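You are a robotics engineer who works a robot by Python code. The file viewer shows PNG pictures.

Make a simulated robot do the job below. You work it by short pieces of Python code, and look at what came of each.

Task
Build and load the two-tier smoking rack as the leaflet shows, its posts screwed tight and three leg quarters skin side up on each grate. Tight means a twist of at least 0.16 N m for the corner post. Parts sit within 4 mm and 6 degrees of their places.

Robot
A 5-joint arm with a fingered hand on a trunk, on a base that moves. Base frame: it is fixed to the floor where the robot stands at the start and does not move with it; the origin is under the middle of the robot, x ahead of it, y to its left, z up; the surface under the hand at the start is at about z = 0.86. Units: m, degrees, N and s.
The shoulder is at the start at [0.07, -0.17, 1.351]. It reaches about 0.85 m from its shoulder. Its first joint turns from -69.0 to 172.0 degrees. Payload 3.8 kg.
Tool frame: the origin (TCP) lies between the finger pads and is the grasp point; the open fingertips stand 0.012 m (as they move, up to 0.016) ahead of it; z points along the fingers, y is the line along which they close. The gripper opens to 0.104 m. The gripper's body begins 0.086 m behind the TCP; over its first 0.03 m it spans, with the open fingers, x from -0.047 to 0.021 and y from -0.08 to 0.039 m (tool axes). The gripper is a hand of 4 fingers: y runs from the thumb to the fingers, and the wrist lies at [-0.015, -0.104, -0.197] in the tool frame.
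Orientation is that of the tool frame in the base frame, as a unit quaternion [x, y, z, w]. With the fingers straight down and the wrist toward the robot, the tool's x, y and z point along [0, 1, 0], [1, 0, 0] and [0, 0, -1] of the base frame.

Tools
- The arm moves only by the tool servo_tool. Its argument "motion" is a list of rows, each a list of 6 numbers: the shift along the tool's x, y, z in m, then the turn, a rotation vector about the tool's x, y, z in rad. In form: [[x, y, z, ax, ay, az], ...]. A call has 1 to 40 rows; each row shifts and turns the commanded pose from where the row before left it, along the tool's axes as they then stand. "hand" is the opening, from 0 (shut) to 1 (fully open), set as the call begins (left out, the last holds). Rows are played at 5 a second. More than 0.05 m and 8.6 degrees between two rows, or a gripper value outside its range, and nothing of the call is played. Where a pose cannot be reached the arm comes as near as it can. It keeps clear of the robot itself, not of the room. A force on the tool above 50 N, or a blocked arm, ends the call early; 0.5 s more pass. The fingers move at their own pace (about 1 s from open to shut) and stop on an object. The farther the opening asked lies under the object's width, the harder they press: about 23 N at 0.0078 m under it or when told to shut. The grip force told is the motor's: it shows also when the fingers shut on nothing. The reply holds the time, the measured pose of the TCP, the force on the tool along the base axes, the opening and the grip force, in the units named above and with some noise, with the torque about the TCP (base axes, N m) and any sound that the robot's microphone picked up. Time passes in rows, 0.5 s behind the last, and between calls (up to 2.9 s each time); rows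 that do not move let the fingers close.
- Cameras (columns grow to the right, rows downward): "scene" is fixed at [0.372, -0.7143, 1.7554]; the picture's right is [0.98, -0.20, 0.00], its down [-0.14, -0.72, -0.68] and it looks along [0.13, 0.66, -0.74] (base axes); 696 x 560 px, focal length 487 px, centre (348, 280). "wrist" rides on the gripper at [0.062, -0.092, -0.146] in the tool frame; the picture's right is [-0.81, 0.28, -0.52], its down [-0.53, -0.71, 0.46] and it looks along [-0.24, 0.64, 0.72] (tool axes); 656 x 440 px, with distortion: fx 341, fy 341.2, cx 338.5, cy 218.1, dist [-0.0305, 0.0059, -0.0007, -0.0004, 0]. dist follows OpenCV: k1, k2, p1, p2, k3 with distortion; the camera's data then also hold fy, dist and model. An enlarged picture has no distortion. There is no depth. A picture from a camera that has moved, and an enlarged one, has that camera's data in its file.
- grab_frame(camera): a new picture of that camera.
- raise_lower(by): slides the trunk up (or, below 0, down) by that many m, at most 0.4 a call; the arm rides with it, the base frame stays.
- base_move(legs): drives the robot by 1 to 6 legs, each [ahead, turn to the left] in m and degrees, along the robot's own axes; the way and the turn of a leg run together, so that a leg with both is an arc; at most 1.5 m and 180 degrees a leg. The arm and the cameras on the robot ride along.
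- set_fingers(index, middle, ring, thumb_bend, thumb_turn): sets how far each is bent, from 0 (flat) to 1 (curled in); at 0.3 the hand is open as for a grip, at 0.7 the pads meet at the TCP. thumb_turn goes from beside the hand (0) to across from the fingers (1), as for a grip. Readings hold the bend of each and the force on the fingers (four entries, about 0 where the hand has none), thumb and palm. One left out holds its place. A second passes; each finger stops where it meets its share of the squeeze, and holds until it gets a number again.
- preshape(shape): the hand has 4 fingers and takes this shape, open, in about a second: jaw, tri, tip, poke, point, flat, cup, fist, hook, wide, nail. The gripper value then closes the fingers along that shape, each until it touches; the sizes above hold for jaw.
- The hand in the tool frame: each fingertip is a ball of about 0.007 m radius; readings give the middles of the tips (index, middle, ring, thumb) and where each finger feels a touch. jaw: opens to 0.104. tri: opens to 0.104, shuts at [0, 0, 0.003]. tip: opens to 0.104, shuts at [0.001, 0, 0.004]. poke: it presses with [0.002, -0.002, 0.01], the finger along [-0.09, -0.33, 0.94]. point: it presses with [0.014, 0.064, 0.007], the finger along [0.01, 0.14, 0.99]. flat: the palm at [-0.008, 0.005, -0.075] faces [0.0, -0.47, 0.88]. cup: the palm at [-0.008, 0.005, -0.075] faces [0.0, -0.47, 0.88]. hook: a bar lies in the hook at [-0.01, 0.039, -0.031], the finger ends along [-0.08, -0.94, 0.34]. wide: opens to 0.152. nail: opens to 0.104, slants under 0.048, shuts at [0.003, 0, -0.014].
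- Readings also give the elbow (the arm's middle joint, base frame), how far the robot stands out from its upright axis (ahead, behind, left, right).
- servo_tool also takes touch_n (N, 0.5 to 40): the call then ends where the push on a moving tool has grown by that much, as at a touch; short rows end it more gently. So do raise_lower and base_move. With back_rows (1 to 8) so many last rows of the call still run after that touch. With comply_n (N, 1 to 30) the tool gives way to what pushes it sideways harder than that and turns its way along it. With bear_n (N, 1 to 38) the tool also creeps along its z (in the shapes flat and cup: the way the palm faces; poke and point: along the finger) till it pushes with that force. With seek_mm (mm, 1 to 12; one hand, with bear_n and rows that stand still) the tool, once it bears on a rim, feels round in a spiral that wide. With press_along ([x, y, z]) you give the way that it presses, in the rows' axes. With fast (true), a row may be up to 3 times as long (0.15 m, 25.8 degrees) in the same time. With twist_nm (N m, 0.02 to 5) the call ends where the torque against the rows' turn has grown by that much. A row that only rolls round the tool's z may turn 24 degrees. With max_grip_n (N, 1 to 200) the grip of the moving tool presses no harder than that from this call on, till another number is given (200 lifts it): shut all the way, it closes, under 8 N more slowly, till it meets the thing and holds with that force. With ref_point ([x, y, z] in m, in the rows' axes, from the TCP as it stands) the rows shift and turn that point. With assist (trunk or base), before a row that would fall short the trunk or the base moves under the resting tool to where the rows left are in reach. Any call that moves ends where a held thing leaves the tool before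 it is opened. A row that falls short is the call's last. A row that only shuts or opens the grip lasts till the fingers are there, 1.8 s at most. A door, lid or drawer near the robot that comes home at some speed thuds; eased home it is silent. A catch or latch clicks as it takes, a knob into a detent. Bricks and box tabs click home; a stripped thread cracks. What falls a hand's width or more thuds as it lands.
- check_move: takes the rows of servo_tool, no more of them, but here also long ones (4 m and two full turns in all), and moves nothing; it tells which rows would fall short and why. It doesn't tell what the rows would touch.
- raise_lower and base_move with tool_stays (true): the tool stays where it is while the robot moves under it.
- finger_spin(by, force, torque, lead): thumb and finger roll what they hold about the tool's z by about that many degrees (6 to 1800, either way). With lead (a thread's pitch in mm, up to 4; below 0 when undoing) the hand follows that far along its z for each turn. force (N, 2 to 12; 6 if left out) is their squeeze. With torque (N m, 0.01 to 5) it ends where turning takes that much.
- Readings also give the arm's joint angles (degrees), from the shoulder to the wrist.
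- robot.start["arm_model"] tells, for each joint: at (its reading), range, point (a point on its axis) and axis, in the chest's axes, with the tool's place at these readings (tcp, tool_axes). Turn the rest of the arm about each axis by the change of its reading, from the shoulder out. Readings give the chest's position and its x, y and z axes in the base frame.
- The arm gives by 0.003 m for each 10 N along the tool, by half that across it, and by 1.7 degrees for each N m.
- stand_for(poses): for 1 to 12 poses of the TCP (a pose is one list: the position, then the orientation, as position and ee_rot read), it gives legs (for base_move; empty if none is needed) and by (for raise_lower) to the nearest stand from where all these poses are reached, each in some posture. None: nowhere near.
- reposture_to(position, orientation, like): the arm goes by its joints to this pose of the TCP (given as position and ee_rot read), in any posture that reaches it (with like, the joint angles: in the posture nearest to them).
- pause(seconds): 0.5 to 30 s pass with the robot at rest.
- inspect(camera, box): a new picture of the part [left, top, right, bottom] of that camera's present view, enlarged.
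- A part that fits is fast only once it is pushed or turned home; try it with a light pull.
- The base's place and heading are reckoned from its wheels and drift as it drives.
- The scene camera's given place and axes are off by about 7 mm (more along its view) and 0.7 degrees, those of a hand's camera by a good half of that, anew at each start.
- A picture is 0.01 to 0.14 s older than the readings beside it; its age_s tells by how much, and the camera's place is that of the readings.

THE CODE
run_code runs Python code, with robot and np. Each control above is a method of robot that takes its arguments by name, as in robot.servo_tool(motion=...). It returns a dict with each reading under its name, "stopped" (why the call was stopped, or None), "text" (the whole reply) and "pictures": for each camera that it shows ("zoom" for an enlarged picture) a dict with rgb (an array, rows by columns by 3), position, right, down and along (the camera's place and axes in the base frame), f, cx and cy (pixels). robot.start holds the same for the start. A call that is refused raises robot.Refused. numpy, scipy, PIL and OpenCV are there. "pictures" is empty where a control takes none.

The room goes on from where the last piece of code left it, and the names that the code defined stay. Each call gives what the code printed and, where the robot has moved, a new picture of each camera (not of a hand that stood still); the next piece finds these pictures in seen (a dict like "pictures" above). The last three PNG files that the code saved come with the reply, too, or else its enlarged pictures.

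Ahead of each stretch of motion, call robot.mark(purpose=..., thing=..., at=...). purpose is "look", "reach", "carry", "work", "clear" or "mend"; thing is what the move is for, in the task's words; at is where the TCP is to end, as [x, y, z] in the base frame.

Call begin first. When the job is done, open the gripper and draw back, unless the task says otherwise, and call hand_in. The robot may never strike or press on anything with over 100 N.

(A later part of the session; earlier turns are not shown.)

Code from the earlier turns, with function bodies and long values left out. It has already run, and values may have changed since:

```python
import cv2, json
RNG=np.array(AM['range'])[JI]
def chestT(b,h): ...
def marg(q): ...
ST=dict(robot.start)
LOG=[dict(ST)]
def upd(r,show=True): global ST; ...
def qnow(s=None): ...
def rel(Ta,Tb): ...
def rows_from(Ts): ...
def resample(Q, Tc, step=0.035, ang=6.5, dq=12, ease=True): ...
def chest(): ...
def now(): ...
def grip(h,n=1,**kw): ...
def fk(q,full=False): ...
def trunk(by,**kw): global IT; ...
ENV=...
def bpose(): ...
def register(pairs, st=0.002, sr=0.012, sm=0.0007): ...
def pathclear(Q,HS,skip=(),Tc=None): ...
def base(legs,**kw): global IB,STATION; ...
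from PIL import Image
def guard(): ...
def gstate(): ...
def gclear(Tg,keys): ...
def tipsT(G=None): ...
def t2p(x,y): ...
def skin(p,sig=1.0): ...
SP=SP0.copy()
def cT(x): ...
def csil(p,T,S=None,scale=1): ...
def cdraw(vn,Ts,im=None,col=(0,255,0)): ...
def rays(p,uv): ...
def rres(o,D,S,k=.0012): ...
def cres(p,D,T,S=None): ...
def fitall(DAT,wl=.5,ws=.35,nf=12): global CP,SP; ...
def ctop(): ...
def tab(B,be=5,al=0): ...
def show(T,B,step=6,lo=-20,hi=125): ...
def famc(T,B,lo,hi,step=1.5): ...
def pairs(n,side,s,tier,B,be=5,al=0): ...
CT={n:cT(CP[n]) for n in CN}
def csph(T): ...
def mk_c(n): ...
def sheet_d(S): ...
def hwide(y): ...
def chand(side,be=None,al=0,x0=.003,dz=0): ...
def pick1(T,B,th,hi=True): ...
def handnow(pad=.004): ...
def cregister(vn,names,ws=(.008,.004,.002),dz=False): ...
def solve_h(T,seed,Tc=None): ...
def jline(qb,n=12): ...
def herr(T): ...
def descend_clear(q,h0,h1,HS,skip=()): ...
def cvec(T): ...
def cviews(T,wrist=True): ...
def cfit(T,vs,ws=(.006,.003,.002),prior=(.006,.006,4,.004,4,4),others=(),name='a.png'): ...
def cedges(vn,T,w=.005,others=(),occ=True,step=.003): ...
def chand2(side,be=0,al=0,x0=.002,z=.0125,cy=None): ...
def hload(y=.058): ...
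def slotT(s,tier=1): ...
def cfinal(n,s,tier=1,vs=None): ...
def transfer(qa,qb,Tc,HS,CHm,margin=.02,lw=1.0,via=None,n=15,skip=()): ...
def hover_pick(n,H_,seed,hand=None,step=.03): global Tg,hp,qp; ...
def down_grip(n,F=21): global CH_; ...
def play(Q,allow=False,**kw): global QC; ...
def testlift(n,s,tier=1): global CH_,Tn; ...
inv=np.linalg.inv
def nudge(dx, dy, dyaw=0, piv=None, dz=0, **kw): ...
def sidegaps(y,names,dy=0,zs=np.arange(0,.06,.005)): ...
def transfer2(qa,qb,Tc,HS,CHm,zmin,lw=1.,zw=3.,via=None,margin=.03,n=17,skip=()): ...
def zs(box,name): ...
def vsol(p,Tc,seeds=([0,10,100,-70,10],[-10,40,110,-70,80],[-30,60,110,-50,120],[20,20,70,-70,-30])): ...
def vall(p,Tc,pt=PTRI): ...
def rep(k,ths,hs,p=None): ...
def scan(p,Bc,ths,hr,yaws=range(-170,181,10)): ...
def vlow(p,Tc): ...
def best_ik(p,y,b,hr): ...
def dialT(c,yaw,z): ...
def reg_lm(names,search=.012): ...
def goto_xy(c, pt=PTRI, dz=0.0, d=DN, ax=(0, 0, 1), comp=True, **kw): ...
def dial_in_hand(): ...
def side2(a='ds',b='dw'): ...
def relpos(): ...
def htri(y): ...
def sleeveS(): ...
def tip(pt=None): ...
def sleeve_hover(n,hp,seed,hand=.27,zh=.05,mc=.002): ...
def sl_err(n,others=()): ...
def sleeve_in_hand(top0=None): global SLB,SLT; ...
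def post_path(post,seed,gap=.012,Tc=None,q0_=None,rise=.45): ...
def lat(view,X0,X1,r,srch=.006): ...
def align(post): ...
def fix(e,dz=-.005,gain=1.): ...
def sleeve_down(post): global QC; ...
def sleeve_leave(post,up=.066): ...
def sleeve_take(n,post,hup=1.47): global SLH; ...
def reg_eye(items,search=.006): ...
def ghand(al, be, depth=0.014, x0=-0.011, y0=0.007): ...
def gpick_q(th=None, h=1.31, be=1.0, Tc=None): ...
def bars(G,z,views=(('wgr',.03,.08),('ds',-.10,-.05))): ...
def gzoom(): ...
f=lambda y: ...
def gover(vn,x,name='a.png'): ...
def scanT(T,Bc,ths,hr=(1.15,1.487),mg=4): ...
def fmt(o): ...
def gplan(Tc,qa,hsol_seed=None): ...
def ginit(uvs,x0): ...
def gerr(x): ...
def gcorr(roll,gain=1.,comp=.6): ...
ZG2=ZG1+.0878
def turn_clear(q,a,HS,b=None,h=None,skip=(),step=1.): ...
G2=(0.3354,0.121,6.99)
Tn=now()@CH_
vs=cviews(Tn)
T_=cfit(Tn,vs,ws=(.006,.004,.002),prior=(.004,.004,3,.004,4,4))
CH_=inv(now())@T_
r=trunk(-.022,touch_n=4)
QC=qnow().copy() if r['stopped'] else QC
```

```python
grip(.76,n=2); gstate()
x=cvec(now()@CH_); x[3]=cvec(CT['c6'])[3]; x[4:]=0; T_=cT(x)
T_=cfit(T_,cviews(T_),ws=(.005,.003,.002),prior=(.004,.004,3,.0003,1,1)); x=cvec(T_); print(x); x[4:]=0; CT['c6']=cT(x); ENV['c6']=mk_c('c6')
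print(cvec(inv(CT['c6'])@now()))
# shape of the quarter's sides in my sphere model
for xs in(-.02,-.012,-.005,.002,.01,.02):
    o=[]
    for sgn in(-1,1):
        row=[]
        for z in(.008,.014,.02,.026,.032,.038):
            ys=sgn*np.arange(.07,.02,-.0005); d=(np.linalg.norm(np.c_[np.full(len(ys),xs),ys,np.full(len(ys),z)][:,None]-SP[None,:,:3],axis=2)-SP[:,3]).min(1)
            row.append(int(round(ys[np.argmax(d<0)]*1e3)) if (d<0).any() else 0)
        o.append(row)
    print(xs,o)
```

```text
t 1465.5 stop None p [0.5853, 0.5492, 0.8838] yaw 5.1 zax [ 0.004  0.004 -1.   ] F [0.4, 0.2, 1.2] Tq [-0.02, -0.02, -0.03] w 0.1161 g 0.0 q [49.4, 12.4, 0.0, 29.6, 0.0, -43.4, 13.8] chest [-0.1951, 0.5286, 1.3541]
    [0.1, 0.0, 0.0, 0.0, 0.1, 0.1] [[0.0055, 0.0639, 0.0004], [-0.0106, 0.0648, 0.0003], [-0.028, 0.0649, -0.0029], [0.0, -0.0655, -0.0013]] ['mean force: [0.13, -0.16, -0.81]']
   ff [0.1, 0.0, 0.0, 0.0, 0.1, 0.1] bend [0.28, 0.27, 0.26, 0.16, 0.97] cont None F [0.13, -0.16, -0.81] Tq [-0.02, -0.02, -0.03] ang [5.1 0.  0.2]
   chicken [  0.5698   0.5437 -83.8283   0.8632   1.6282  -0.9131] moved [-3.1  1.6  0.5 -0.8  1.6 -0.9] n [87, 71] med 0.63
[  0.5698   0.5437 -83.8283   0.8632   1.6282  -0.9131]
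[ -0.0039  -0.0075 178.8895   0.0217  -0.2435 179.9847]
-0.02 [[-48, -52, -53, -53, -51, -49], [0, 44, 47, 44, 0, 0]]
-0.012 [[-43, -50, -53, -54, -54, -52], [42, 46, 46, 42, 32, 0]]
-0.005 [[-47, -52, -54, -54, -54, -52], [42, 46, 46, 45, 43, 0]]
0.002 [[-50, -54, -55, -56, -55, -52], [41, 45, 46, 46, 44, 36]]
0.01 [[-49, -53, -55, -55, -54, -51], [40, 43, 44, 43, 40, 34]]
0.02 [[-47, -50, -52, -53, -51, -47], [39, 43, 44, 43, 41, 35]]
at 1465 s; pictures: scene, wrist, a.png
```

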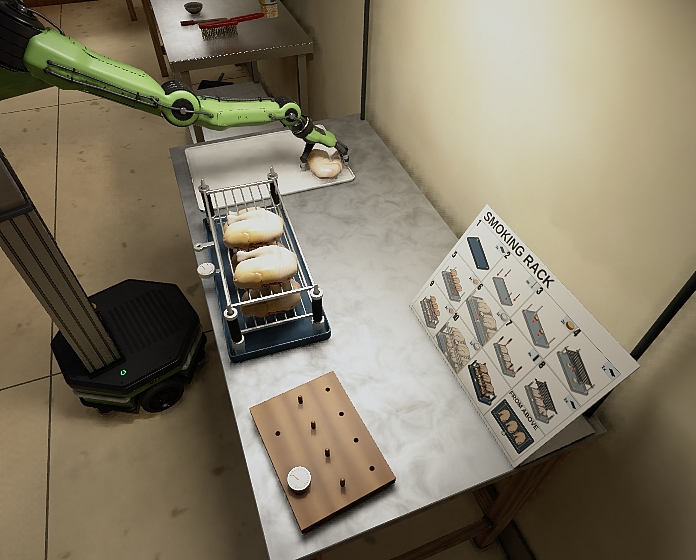

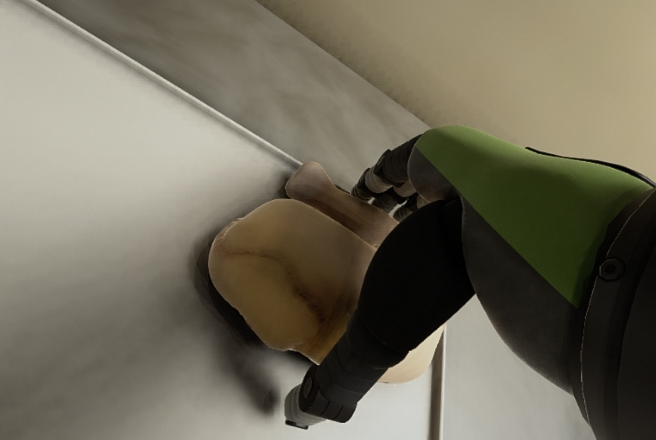

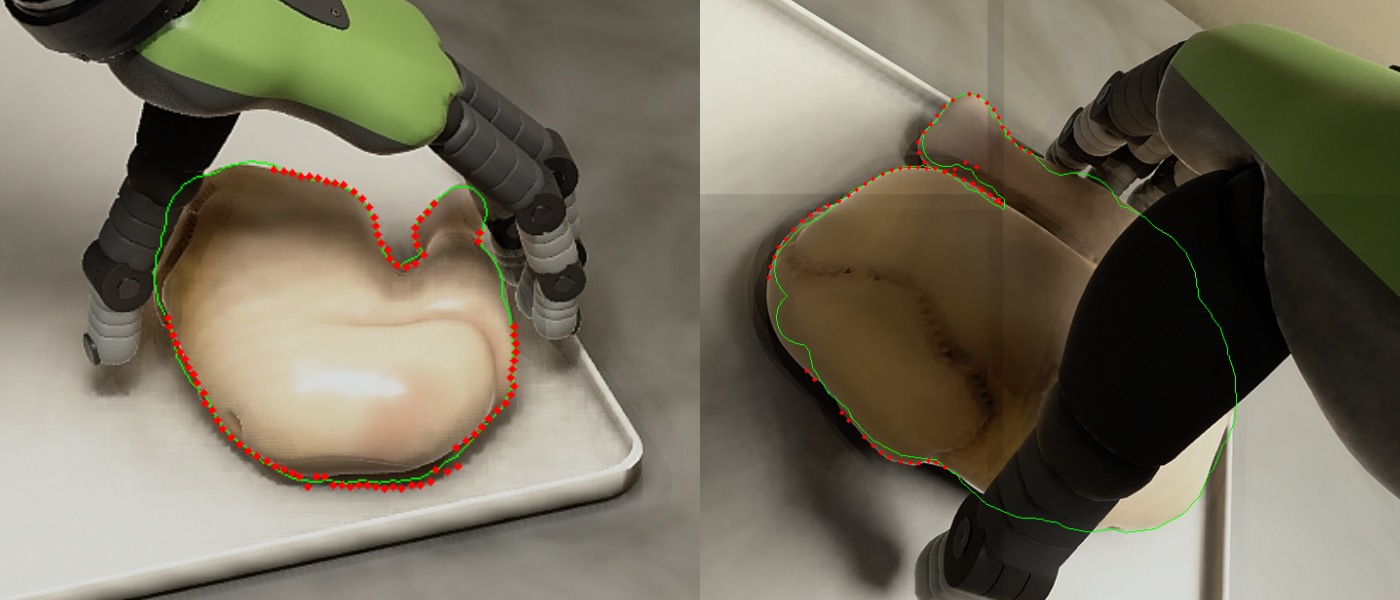

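```python
guard(); H6=chand2('B',x0=.0065,cy=-.0048); Tg=CT['c6']@H6
d=Tg[:3,3]-now()[:3,3]; print(d)
robot.mark(purpose='mend',thing='leg quarter',at=Tg[:3,3].tolist())
r=nudge(d[0],d[1],hand=.73); print(cvec(inv(CT['c6'])@now())); gstate(); print(ST['fingertips'])
```

```text
[ 0.003  -0.003  -0.0092]
t 1466.5 stop None p [0.5882, 0.5472, 0.8838] yaw 5.1 zax [ 0.001  0.001 -1.   ] F [-0.6, -0.7, 0.7] Tq [0.01, 0.0, 0.0] w 0.112 g 0.1 q [50.6, 12.7, 0.0, 27.0, 0.0, -42.0, 13.5] chest [-0.1951, 0.5285, 1.3541]
   rows 3 now [0.565  0.5426 0.8842] err [ 2.6 -0.3 -1.1  2.3  2.4 -0.9] ['touch: [[0.0075, 0.0536, 0.0008], -, -, [0.0, -0.0499, -0.003]]']
[  0.0006  -0.0049 178.7314   0.0211  -0.0792 179.9583]
   ff [0.5, 0.0, 0.0, 0.1, 1.8, 0.1] bend [0.32, 0.29, 0.29, 0.38, 0.97] cont [[2.4, -5.0, 0.1], None, None, [-0.4, 7.1, -4.6]] F [0.13, -0.16, -0.81] Tq [0.01, 0.0, 0.0] ang [4.9 0.  0.1]
[[0.0051, 0.0586, 0.0007], [-0.0114, 0.0611, 0.0017], [-0.0268, 0.0611, -0.0006], [0.0004, -0.057, 0.0016]]
at 1466 s; pictures: scene, wrist
```

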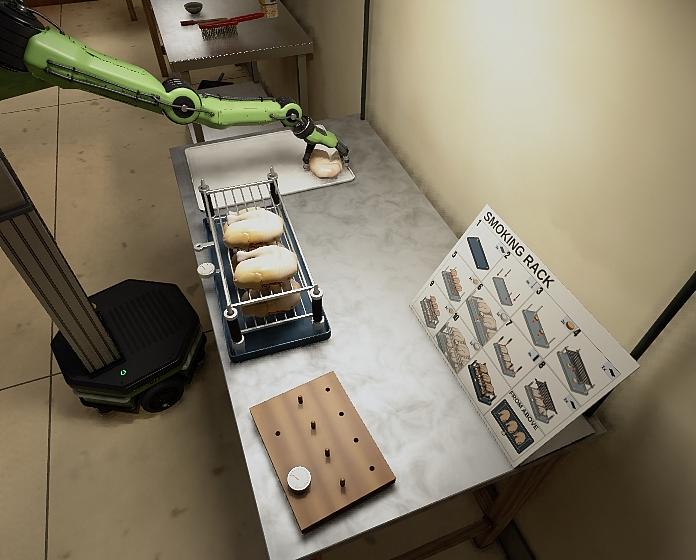

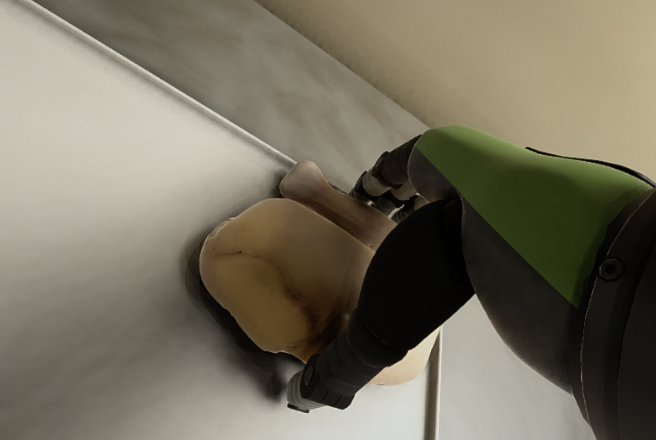

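```python
r=trunk(-(now()[2,3]-.8758),touch_n=6); QC=qnow().copy() if r['stopped'] else QC; gstate(); print(now()[:3,3])
grip(.55,n=3,max_grip_n=23); gstate(); print(ST['fingertips'])
CH_=inv(now())@CT['c6']; CH0=CH_.copy(); Hc=inv(CH_); print('   tips',[((Hc@np.r_[t,1])[:3]*1e3).round(1).tolist() for t in ST['fingertips']])
```

```text
t 1467.6 stop None p [0.5891, 0.5477, 0.8768] yaw 5.2 zax [ 0.006  0.003 -1.   ] F [0.4, 0.2, 1.1] Tq [0.02, -0.11, -0.03] w 0.1107 g 0.1 q [50.8, 12.7, 0.0, 26.2, 0.0, -41.2, 13.5] chest [-0.1958, 0.529, 1.3474]
   trunk ['touch: [[0.0101, 0.0688, 0.0054], -, -, -]']
   ff [1.6, 0.0, 0.0, 0.1, 0.0, 0.0] bend [0.28, 0.28, 0.28, 0.38, 0.97] cont [[3.9, 5.5, 4.4], None, None, None] F [0.13, -0.16, -0.81] Tq [0.02, -0.11, -0.03] ang [4.9 0.2 0.1]
[0.5654 0.5425 0.8757]
t 1468.8 stop None p [0.5887, 0.5477, 0.8772] yaw 5.2 zax [ 0.004  0.002 -1.   ] F [-1.6, -1.0, 4.1] Tq [0.06, -0.03, 0.07] w 0.0966 g 23.1 q [51.0, 12.7, 0.0, 26.0, 0.0, -41.3, 13.4] chest [-0.1961, 0.5288, 1.3474]
    [16.1, 8.5, 3.5, 0.0, 28.1, 0.1] [[0.0053, 0.0575, 0.0014], [-0.0112, 0.0525, 0.0043], [-0.0279, 0.0532, 0.0001], [0.0004, -0.0566, 0.002]] ['mean force: [0.21, 0.05, 2.49]', 'touch: [[0.0073, 0.0504, -0.0151], [-0.0108, 0.049, 0.0018], [-0.0271, 0.048, -0.0011], [0.001, -0.0499, -0.0089]]']
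   ff [16.1, 8.5, 3.5, 0.0, 28.1, 0.1] bend [0.32, 0.35, 0.35, 0.35, 0.97] cont [[2.0, -7.1, -16.5], [0.4, -3.5, -2.5], [0.8, -5.2, -1.2], [0.6, 6.7, -10.9]] F [0.21, 0.05, 2.49] Tq [0.06, -0.03, 0.07] ang [4.9 0.1 0.1]
[[0.0053, 0.0575, 0.0014], [-0.0112, 0.0525, 0.0043], [-0.0279, 0.0532, 0.0001], [0.0004, -0.0566, 0.002]]
   tips [[-3.3, 53.3, 12.1], [13.0, 47.9, 9.2], [29.8, 48.3, 13.3], [-0.9, -60.9, 11.2]]
at 1469 s; pictures: scene, wrist
```

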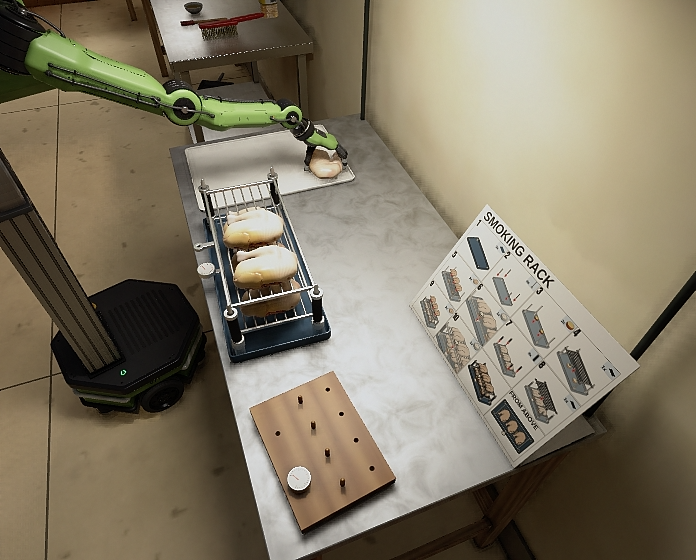

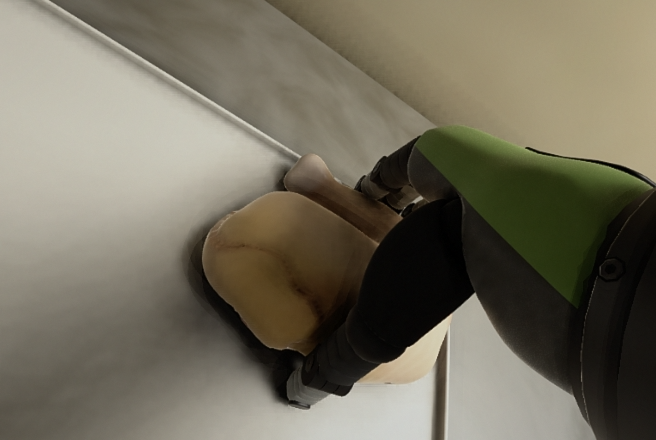

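```python
robot.mark(purpose='carry',thing='leg quarter',at=(slotT('L',2)@inv(CH_))[:3,3].tolist())
w0=robot.grab_frame(camera='wrist')['pictures']['wrist']['rgb'].copy()
r=trunk(.03); gstate(); r=upd(robot.pause(seconds=.5),False); gstate(); print(ST['fingertips'])
w1=robot.grab_frame(camera='wrist')['pictures']['wrist']['rgb'].copy()
Image.fromarray(np.hstack([cv2.resize(np.clip((w[130:420,170:480]/255.)**.7*255,0,255).astype(np.uint8),None,fx=2,fy=2,interpolation=cv2.INTER_CUBIC) for w in(w0,w1)])).save('b.png')
Tn=now()@CH_; Tn=cfit(Tn,cviews(Tn),ws=(.005,.003,.002),prior=(.003,.003,3,.003,4,4))
```

```text
t 1469.9 stop None p [0.5884, 0.5457, 0.9057] yaw 5.1 zax [-0.001  0.001 -1.   ] F [0.3, 0.0, -4.1] Tq [0.03, 0.01, 0.02] w 0.1025 g 23.0 q [50.8, 12.7, 0.0, 26.1, 0.0, -41.3, 13.5] chest [-0.1932, 0.5291, 1.3774]
   trunk ['touch: [[0.0066, 0.0497, -0.0134], [-0.0107, 0.0488, 0.0024], [-0.0269, 0.0479, -0.0017], [0.0012, -0.0458, -0.018]]']
   ff [17.1, 9.7, 3.8, 0.0, 29.1, 0.0] bend [0.32, 0.35, 0.36, 0.33, 0.97] cont [[1.2, -8.0, -17.1], [1.5, -5.2, -2.0], [1.3, -3.5, -1.7], [1.6, 12.4, -20.2]] F [0.21, 0.05, 2.49] Tq [0.03, 0.01, 0.02] ang [4.9 0.  0.1]
   ff [17.4, 9.9, 4.1, 0.1, 29.2, 0.1] bend [0.31, 0.35, 0.36, 0.33, 0.97] cont [[1.7, -9.8, -16.5], [1.6, -4.5, -3.0], [1.6, -3.2, -0.5], [1.1, 12.3, -20.2]] F [-0.05, -0.19, -4.26] Tq [0.02, -0.04, -0.02] ang [5.  0.1 0.1]
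[[0.0059, 0.0597, 0.0033], [-0.0122, 0.054, 0.0044], [-0.0282, 0.0514, 0.0], [-0.0004, -0.0582, 0.0022]]
   chicken [  0.5692   0.5408 -84.7305   0.8924  -3.2881  -0.6718] moved [-0.3 -2.7 -0.9  0.3 -3.3 -0.7] n [61, 78] med 0.53
at 1470 s; pictures: scene, wrist, b.png, a.png
```

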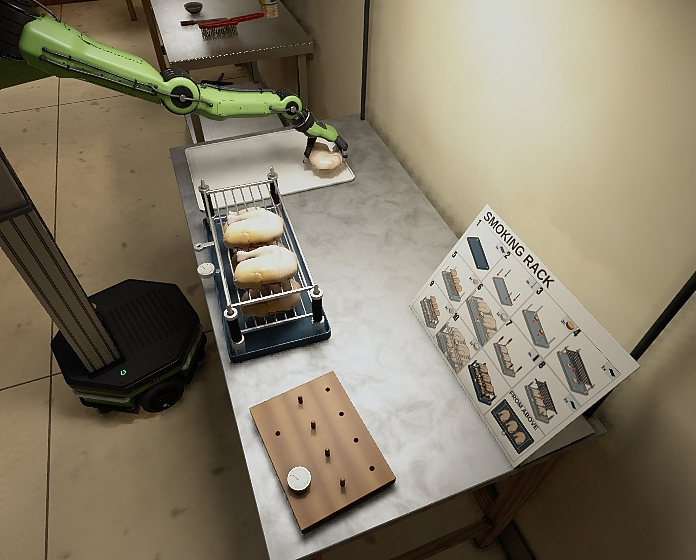

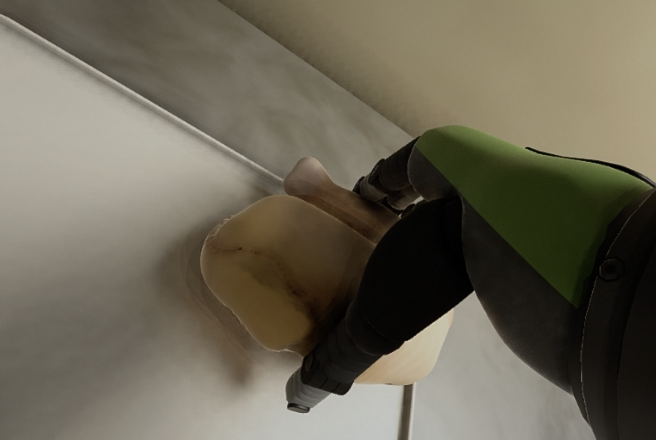

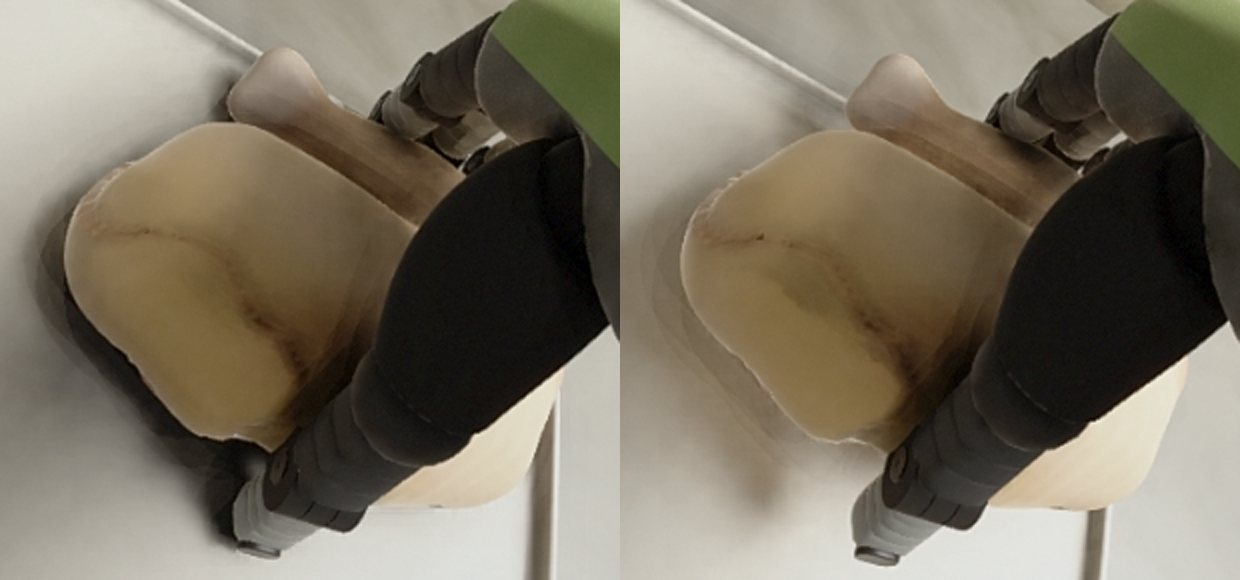

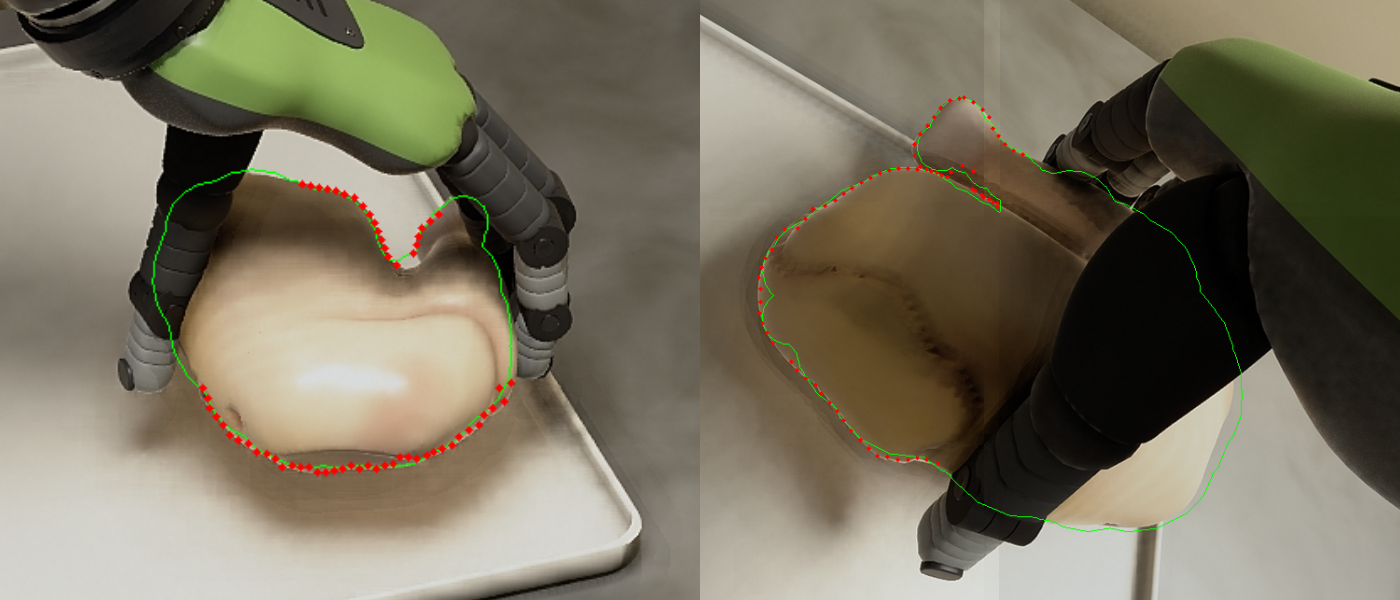

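```python
x=cvec(now()@CH0)*.3+cvec(Tn)*.7; CH_=inv(now())@cT(x); ENV.pop('c6',None); HL=hload(); B=bpose()
r=trunk(1.485-chest()[2,3]); assert not r['stopped']; gstate(); print(ST['fingertips'])
Tp=slotT('L',2)@inv(CH_); print(fmt(scanT(Tp,B[:2],np.arange(6,24,2))))
hb,qb=pick1(Tp,B,13); Tc=chest()
old=RNG[2,1]
try:
    RNG[2,1]=137
    Q=transfer2(QC,qb,Tc,HL,CH_,1.09,lw=.5,zw=1.5,via=np.array([-35,65,115,-45,75.]),margin=.045)
finally: RNG[2,1]=old
```

```text
t 1472.3 stop None p [0.5899, 0.5471, 1.0131] yaw 5.1 zax [ 0.001  0.001 -1.   ] F [1.3, -0.2, -4.0] Tq [-0.03, -0.03, 0.01] w 0.1021 g 23.2 q [50.6, 12.7, 0.0, 26.7, 0.0, -41.6, 13.5] chest [-0.1928, 0.5281, 1.4852]
   trunk ['touch: [[0.007, 0.0492, -0.0139], [-0.0112, 0.0492, 0.0033], [-0.027, 0.0466, -0.0011], [0.0013, -0.047, -0.0172]]']
   ff [19.7, 9.2, 3.1, 0.1, 29.0, 0.0] bend [0.3, 0.35, 0.36, 0.31, 0.97] cont [[1.1, -10.5, -17.2], [1.0, -4.8, -1.1], [1.2, -4.8, -1.1], [1.7, 11.2, -19.4]] F [-0.05, -0.19, -4.26] Tq [-0.03, -0.03, 0.01] ang [4.9 0.1 0.1]
[[0.0059, 0.0597, 0.0033], [-0.0122, 0.054, 0.0044], [-0.0282, 0.0514, 0.0], [-0.0004, -0.0582, 0.0022]]
12:h1.23[-47, 131, 76, 68, 63]m16 14:h1.28[-51, 127, 76, 64, 60]m15 16:h1.31[-54, 124, 75, 62, 57]m12 18:h1.33[-56, 121, 74, 60, 55]m10 20:h1.35[-58, 118, 74, 59, 54]m8 22:h1.37[-60, 116, 73, 59, 52]m6
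   path clearance (0.043, 'pNL') margin 3
     [ 51.  13.  27. -42.  14.] [  0.568   0.544 -84.448   1.003  -2.177  -0.687]
     [ 33.  16.  77. -76.  27.] [  0.51    0.514 -94.667   1.091   0.089  -0.281]
     [  6.  26. 115. -92.  49.] [   0.368    0.431 -108.386    1.089    0.282    0.662]
     [-25.  47. 133. -82.  75.] [   0.273    0.353 -107.951    1.079   -0.207    6.649]
     [-45.  77. 131. -49.  89.] [  0.262   0.368 -78.849   1.077   0.603   6.444]
     [-50. 106. 116.  -6.  87.] [  0.288   0.405 -36.827   1.095   0.42    1.136]
     [-49. 123.  96.  33.  74.] [ 0.339  0.404 -2.288  1.16  -0.53  -2.034]
     [-49. 129.  76.  66.  61.] [ 0.37   0.369 19.453  1.233  0.022 -0.004]
    max tilt 7.8
at 1472 s; pictures: scene, wrist
```

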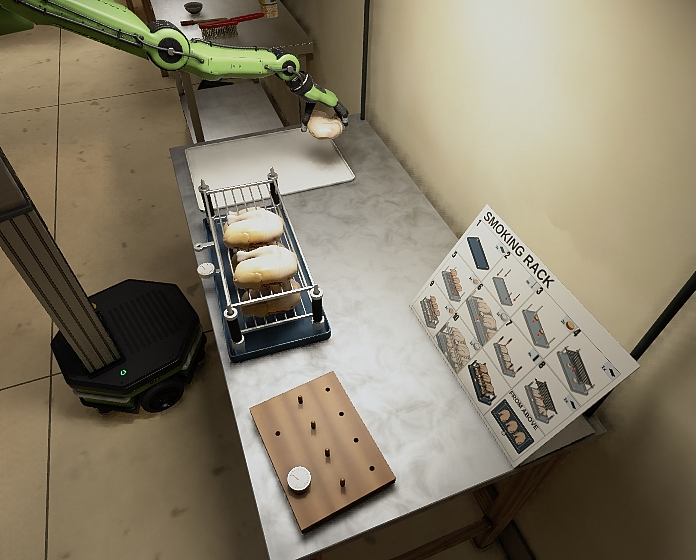

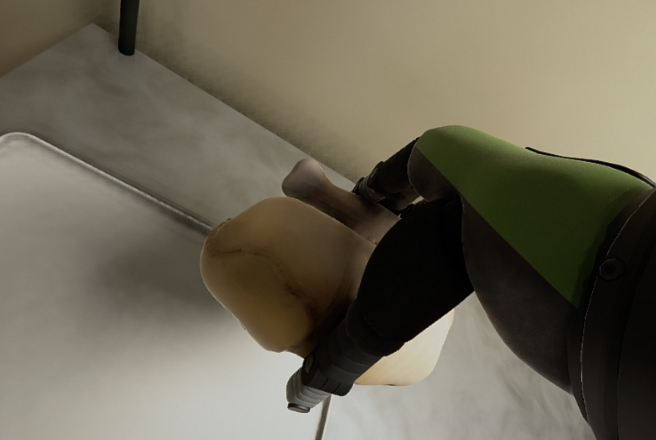

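```python
def vres(Q,Tc,f):
    Ts=[Tc@fk(q) for q in Q]; c=[0]
    for i in range(len(Q)-1):
        r=rel(Ts[i],Ts[i+1]); st,an,dq=f(Q[i]); c.append(c[-1]+max(np.linalg.norm(r[:3])/st,np.degrees(np.linalg.norm(r[3:]))/an,np.abs(Q[i+1]-Q[i]).max()/dq))
    c=np.array(c); n=int(np.ceil(c[-1]+1)); w=np.ones(n); w[0]=.55; w[-1]=.45
    t=np.r_[0,np.cumsum(w)]/w.sum()*c[-1]; return np.stack([np.interp(t,c,Q[:,j]) for j in range(5)],1)
Q[0]=QC
for fine in((.02,5,7),(.02,6,6),(.025,6,8),(.016,5,5)):
    Qr=vres(Q,Tc,lambda q:fine if q[3]>-25 else (.04,7.5,12)); rows=rows_from([Tc@fk(q) for q in Qr])
    print(fine,len(rows), robot.check_move(motion=rows)['text'].split('\n')[0] if len(rows)<=40 else '')
```

```text
(0.02, 5, 7) 35 every row is in reach
(0.02, 6, 6) 35 every row is in reach
(0.025, 6, 8) 33 every row is in reach
(0.016, 5, 5) 38 every row is in reach
at 1472 s; pictures: scene, wrist
```

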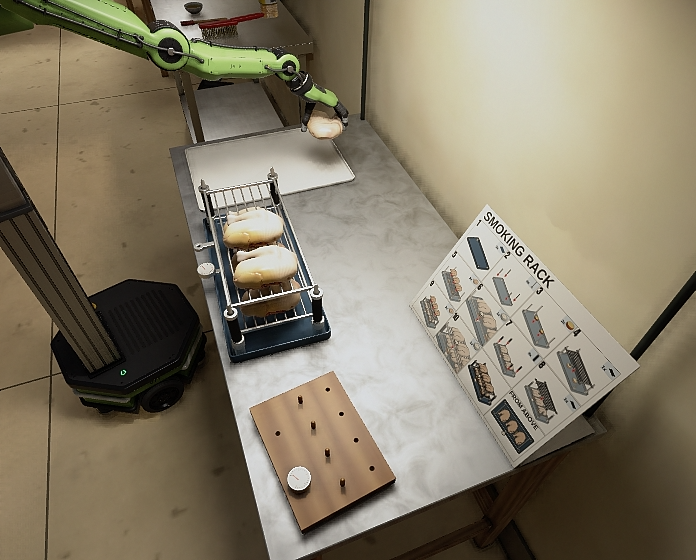

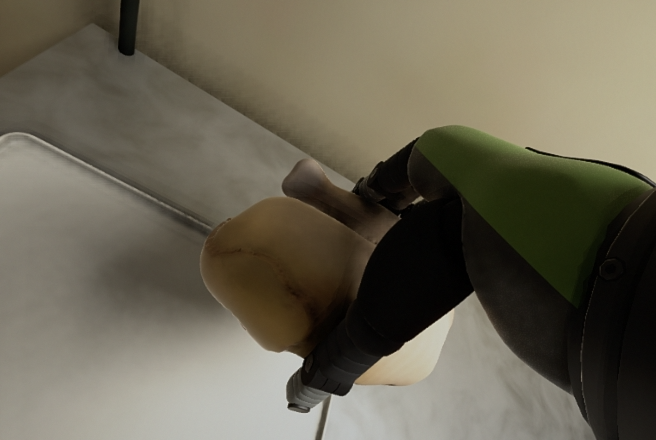

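```python
guard()
for cs in((.031,6,10),(.034,6.5,10),(.037,7,11)):
    Qr=vres(Q,Tc,lambda q:(.02,5,7) if q[3]>-25 else cs)
    if len(Qr)<=40: break
print(len(Qr)); _rs=resample
robot.mark(purpose='carry',thing='leg quarter',at=Tp[:3,3].tolist())
try:
    resample=lambda Q_,*a,**k:Qr
    r=play(Qr,hold=1,free=False)
finally: resample=_rs
gstate()
r=base([[0,(13.5-bpose()[2])/1.019]]); gstate()
```

```text
39
t 1480.5 stop None p [0.396, 0.3671, 1.2439] yaw 108.9 zax [-0.042 -0.005 -0.999] F [0.1, -0.5, -3.7] Tq [0.03, 0.02, -0.01] w 0.1018 g 23.0 q [-49.3, 128.6, 0.0, 76.0, 0.0, 65.1, 60.5] chest [-0.193, 0.5289, 1.4869]
   rows 39 now [0.3707 0.3633 1.2425] err [-0.7  1.7 -3.5 -1.   1.7 -2.7] ['touch: [[0.007, 0.0492, -0.0121], [-0.0113, 0.0483, 0.0024], [-0.0271, 0.0478, -0.0019], [0.0012, -0.0453, -0.0171]]']
   ff [18.7, 8.5, 3.2, 0.1, 28.1, 0.0] bend [0.3, 0.35, 0.36, 0.31, 0.97] cont [[1.1, -10.5, -15.4], [0.3, -3.4, -2.0], [-0.4, -4.1, -2.9], [1.6, 12.9, -19.3]] F [-0.05, -0.19, -4.26] Tq [0.03, 0.02, -0.01] ang [108.7   0.5   2.3]
t 1482.1 stop None p [0.3497, 0.2488, 1.2434] yaw 97.1 zax [-0.038  0.004 -0.999] F [0.5, 0.2, -3.8] Tq [-0.01, 0.01, -0.02] w 0.1018 g 22.8 q [-49.3, 128.6, 0.0, 76.0, 0.0, 65.0, 60.5] chest [-0.1942, 0.5278, 1.4879]
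   base [-0.2183  0.5258 13.6943] ['touch: [[0.0077, 0.0495, -0.0125], [-0.0107, 0.0488, 0.0031], [-0.0267, 0.0468, -0.0001], [0.0008, -0.0463, -0.0179]]']
   ff [20.0, 8.4, 2.8, 0.1, 28.8, 0.0] bend [0.3, 0.35, 0.36, 0.31, 0.97] cont [[1.8, -10.2, -15.8], [0.9, -2.9, -1.3], [1.1, -5.2, -1.1], [1.2, 11.9, -20.1]] F [-0.05, -0.19, -4.26] Tq [-0.01, 0.01, -0.02] ang [96.7  0.5  2.2]
at 1482 s; pictures: scene, wrist
```

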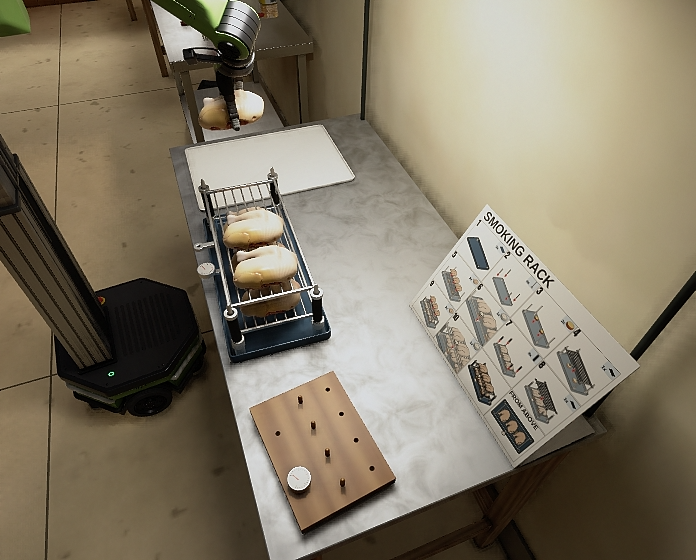

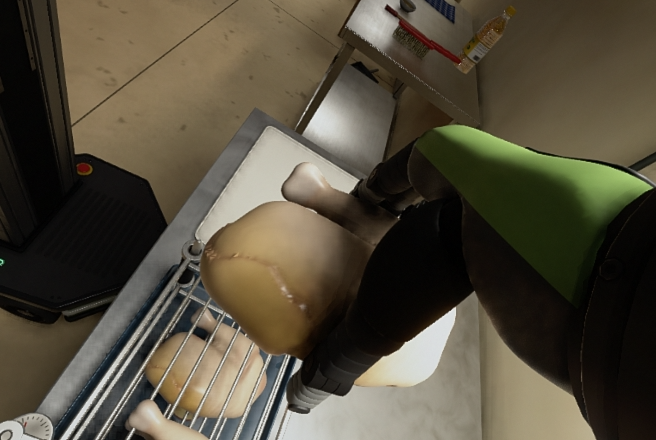

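```python
prs=reg_eye([('g1',G2,1.0048),('gt',G2,1.0048)],search=.009); Image.open('t.png').save('b.png')
register(prs[:1],st=.004,sr=.008); print(cvec(now()@CH_)-cvec(slotT('L',2)))
HL=hload(); dz=(now()@CH_)[2,3]-ZG2-.075; dc=descend_clear(QC,chest()[2,3],chest()[2,3]-dz,HL); print(dc); assert dc[0]>.015
r=trunk(-dz); gstate()
```

```text
g1 [-1.   2.4  0. ]
   gt [-2.1  3.3  0. ]
   registered [ 1.31 -1.58 -0.1 ] res [array([-0.,  0.])] base [-0.217   0.5242 13.5966]
[ 0.0044  0.001   0.3962  0.2246 -0.1603 -0.0728]
(0.0507, 'c2')
t 1484.4 stop None p [0.3501, 0.2498, 1.0936] yaw 97.1 zax [-0.038  0.004 -0.999] F [0.4, -0.6, -3.9] Tq [0.02, -0.02, 0.0] w 0.1015 g 22.2 q [-49.4, 128.5, 0.0, 76.0, 0.0, 64.9, 60.4] chest [-0.1952, 0.5294, 1.3393]
   trunk ['touch: [[0.0075, 0.0496, -0.011], [-0.0102, 0.0487, 0.0029], [-0.027, 0.0485, -0.0003], [0.0007, -0.0458, -0.0182]]']
   ff [20.0, 8.7, 3.0, 0.0, 29.3, 0.0] bend [0.3, 0.35, 0.36, 0.31, 0.98] cont [[1.6, -10.1, -14.3], [1.8, -3.1, -0.8], [0.8, -3.5, -1.3], [1.7, 12.1, -20.1]] F [-0.05, -0.19, -4.26] Tq [0.02, -0.02, 0.0] ang [96.6  0.5  2.2]
at 1484 s; pictures: scene, wrist, t.png, b.png
```

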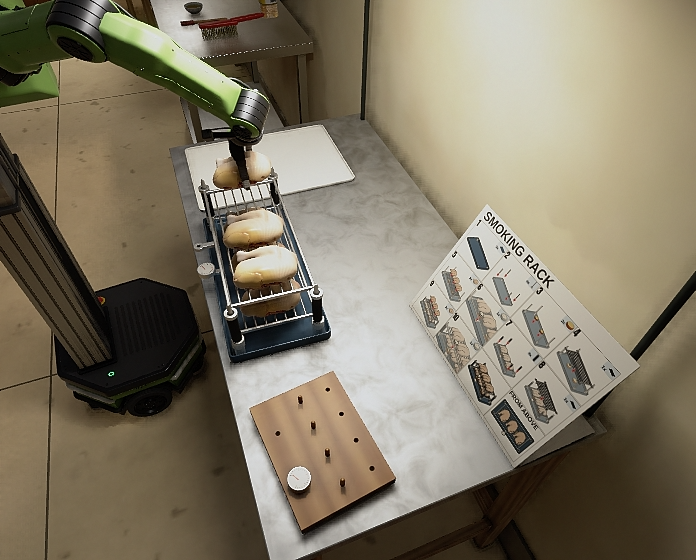

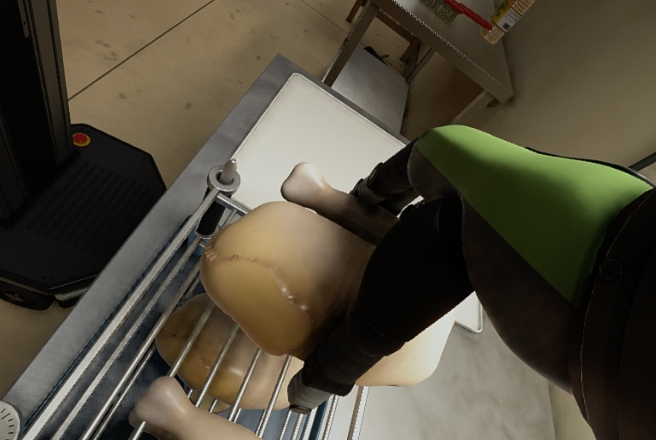

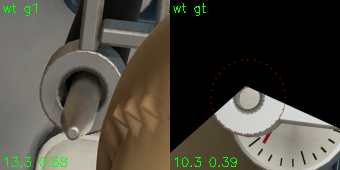

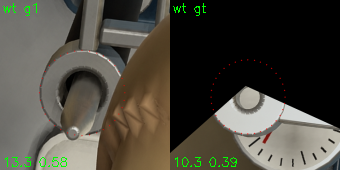

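```python
prs=reg_eye([('g1',G2,1.0048)],search=.006); register(prs,st=.003,sr=.003)
Tn=now()@CH_; vs=cviews(Tn)
for v in (['cs'],['cw'],vs):
    T_=cfit(Tn,v,ws=(.007,.004,.002),prior=(.004,.004,3,.002,5,4),others=[CT['c2']]); print(v,cvec(T_)-cvec(slotT('L',2)))
print(cvec(Tn)-cvec(slotT('L',2)))
```

```text
g1 [-0.5 -0.4  0. ]
   registered [0.43 0.32 0.01] res [array([-0., -0.])] base [-0.2176  0.5262 13.6042]
   chicken [ 0.3281  0.2443  8.4358  1.0813 -4.5276  2.4027] moved [ 3.2 -2.4  1.3 -0.2 -4.4  2.5] n [75] med 0.31
['cs'] [ 0.0068 -0.0001  1.6082  0.0762 -4.5276  2.4027]
   chicken [ 0.3257  0.2431  8.3936  1.081  -2.6094 -1.2765] moved [ 0.8 -3.6  1.2 -0.4 -2.4 -1.2] n [58] med 0.38
['cw'] [ 0.0044 -0.0013  1.566   0.0759 -2.6094 -1.2765]
   chicken [ 0.327   0.2448  8.1669  1.0804 -3.5488  1.0501] moved [ 2.1 -1.9  1.  -1.  -3.4  1.2] n [73, 69] med 0.7
['cs', 'cw'] [ 0.0057  0.0004  1.3393  0.0753 -3.5488  1.0501]
[ 0.0036  0.0023  0.3564  0.0763 -0.1708 -0.112 ]
at 1484 s; pictures: t.png, a.png
```

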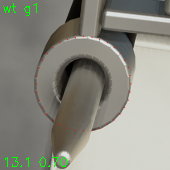

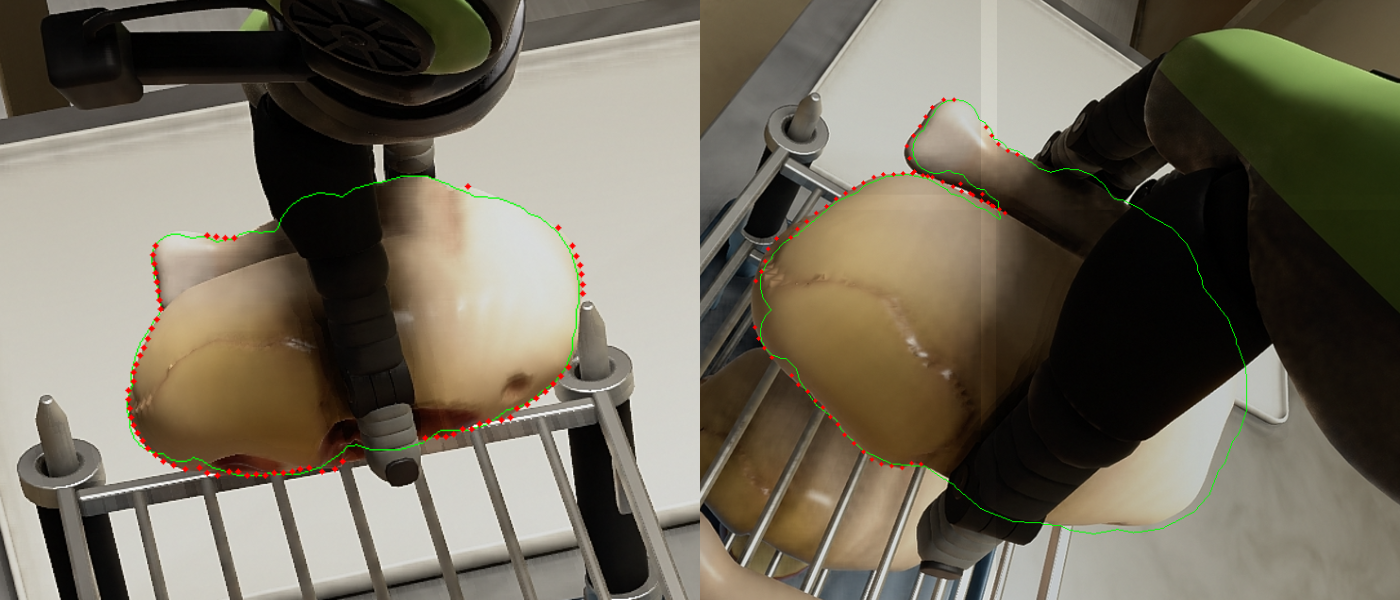

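```python
guard(); Tn=T_; CH_=inv(now())@Tn; Ts=slotT('L',2).copy(); Ts[:2,3]+=[0,.0005]; Tp=Ts@inv(CH_)
hp,qp=solve_h(Tp,QC); print(hp,qp,qp-QC,rel(chestT(bpose(),hp)@fk(qp),Tp).round(4)); HL=hload()
Q=jline(qp,8); pc=pathclear(Q,HL); print(pc,(chest()@fk(qp)@CH_)[2,3]-ZG2); assert np.abs(qp-QC).max()<14 and pc[0]>.015 and marg(qp)>6
for y in(.058,.063):
    H=hwide(y); S=np.c_[H[:,:3]@Tp[:3,:3].T+Tp[:3,3],H[:,3]]; print(y,[ENV['c2'](S+[0,0,z,0]).min().round(4) for z in(0,.01,.02,.03)], {k:round(float(f(S).min()),3) for k,f in ENV.items() if f(S).min()<.03})
robot.mark(purpose='carry',thing='leg quarter',at=Tp[:3,3].tolist())
play(Q,step=.015,ang=3,hold=1,free=False); print(cvec(now()@CH_)-cvec(slotT('L',2)))
r=trunk(-((now()@CH_)[2,3]-ZG2-.035))
prs=reg_eye([('g1',G2,1.0048)],search=.004); register(prs,st=.002,sr=.002)
Tn=now()@CH_; vs=cviews(Tn)
for v in (['cs'],['cw'],vs):
    T_=cfit(Tn,v,ws=(.004,.003,.002),prior=(.003,.003,3,.0015,3,2),others=[CT['c2']]); print(v,cvec(T_)-cvec(slotT('L',2)))
print(cvec(Tn)-cvec(slotT('L',2)))
```

```text
1.269353707333189 [-51.1204 129.7891  75.2674  65.7672  63.4457] [-2.2323  0.8889 -0.6881  0.1897  2.5709] [ 0.      0.0001  0.0003 -0.0003  0.0003 -0.    ]
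(0.0446, 'c2') 0.0699462926668113
0.058 [np.float64(0.0104), np.float64(0.01), np.float64(0.0111), np.float64(0.0149)] {'rack2': 0.002, 'c2': 0.01}
0.063 [np.float64(0.0052), np.float64(0.005), np.float64(0.0072), np.float64(0.0123)] {'rack2': 0.005, 'c2': 0.005}
t 1485.2 stop None p [0.3445, 0.2489, 1.0832] yaw 95.3 zax [-0.097 -0.022 -0.995] F [-0.2, -0.6, -5.1] Tq [0.01, 0.03, -0.02] w 0.1015 g 23.0 q [-51.7, 129.4, 0.0, 75.5, 0.0, 64.8, 63.2] chest [-0.1934, 0.529, 1.3396]
   rows 4 now [0.3194 0.241  1.0827] err [ 0.1  2.  -6.7 -2.5  0.8 -8.3] ['touch: [[0.0065, 0.0496, -0.0114], [-0.0095, 0.0499, 0.003], [-0.0269, 0.047, -0.0017], [0.0011, -0.0463, -0.0187]]']
[-0.0004 -0.0017 -0.4598  0.0633 -0.0451 -0.1908]
t 1486.2 stop None p [0.3452, 0.248, 1.0551] yaw 95.3 zax [-0.097 -0.024 -0.995] F [-0.1, 0.2, -3.8] Tq [0.01, 0.03, 0.01] w 0.1015 g 22.4 q [-51.6, 129.5, 0.0, 75.4, 0.0, 64.9, 63.1] chest [-0.1942, 0.5282, 1.3108]
   trunk ['touch: [[0.0069, 0.049, -0.0119], [-0.0094, 0.0488, 0.0033], [-0.0275, 0.0483, -0.0008], [0.001, -0.0453, -0.018]]']
   g1 [ 1.2 -0.2  0. ]
   registered [-1.04  0.26 -0.01] res [array([ 0.1, -0. ])] base [-0.2177  0.5259 13.5985]
   chicken [ 0.321   0.2423  6.3527  1.0411 -0.6835  0.308 ] moved [ 0.1 -0.3 -0.2  0.1 -0.5  0.5] n [68] med 0.39
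['cs'] [-0.0003 -0.002  -0.4749  0.036  -0.6835  0.308 ]
   chicken [ 0.3189  0.2412  6.296   1.0418  0.5977 -2.7995] moved [-1.9 -1.4 -0.2  0.8  0.8 -2.6] n [76] med 0.37
['cw'] [-0.0024 -0.0032 -0.5316  0.0367  0.5977 -2.7995]
   chicken [ 0.32    0.2425  6.3852  1.0401 -0.0876 -0.9437] moved [-0.8 -0.1 -0.1 -0.9  0.1 -0.7] n [71, 73] med 0.82
['cs', 'cw'] [-0.0013 -0.0019 -0.4424  0.035  -0.0876 -0.9437]
[-0.0004 -0.0018 -0.3066  0.0359 -0.2159 -0.2376]
at 1486 s; pictures: scene, wrist, t.png, a.png
```

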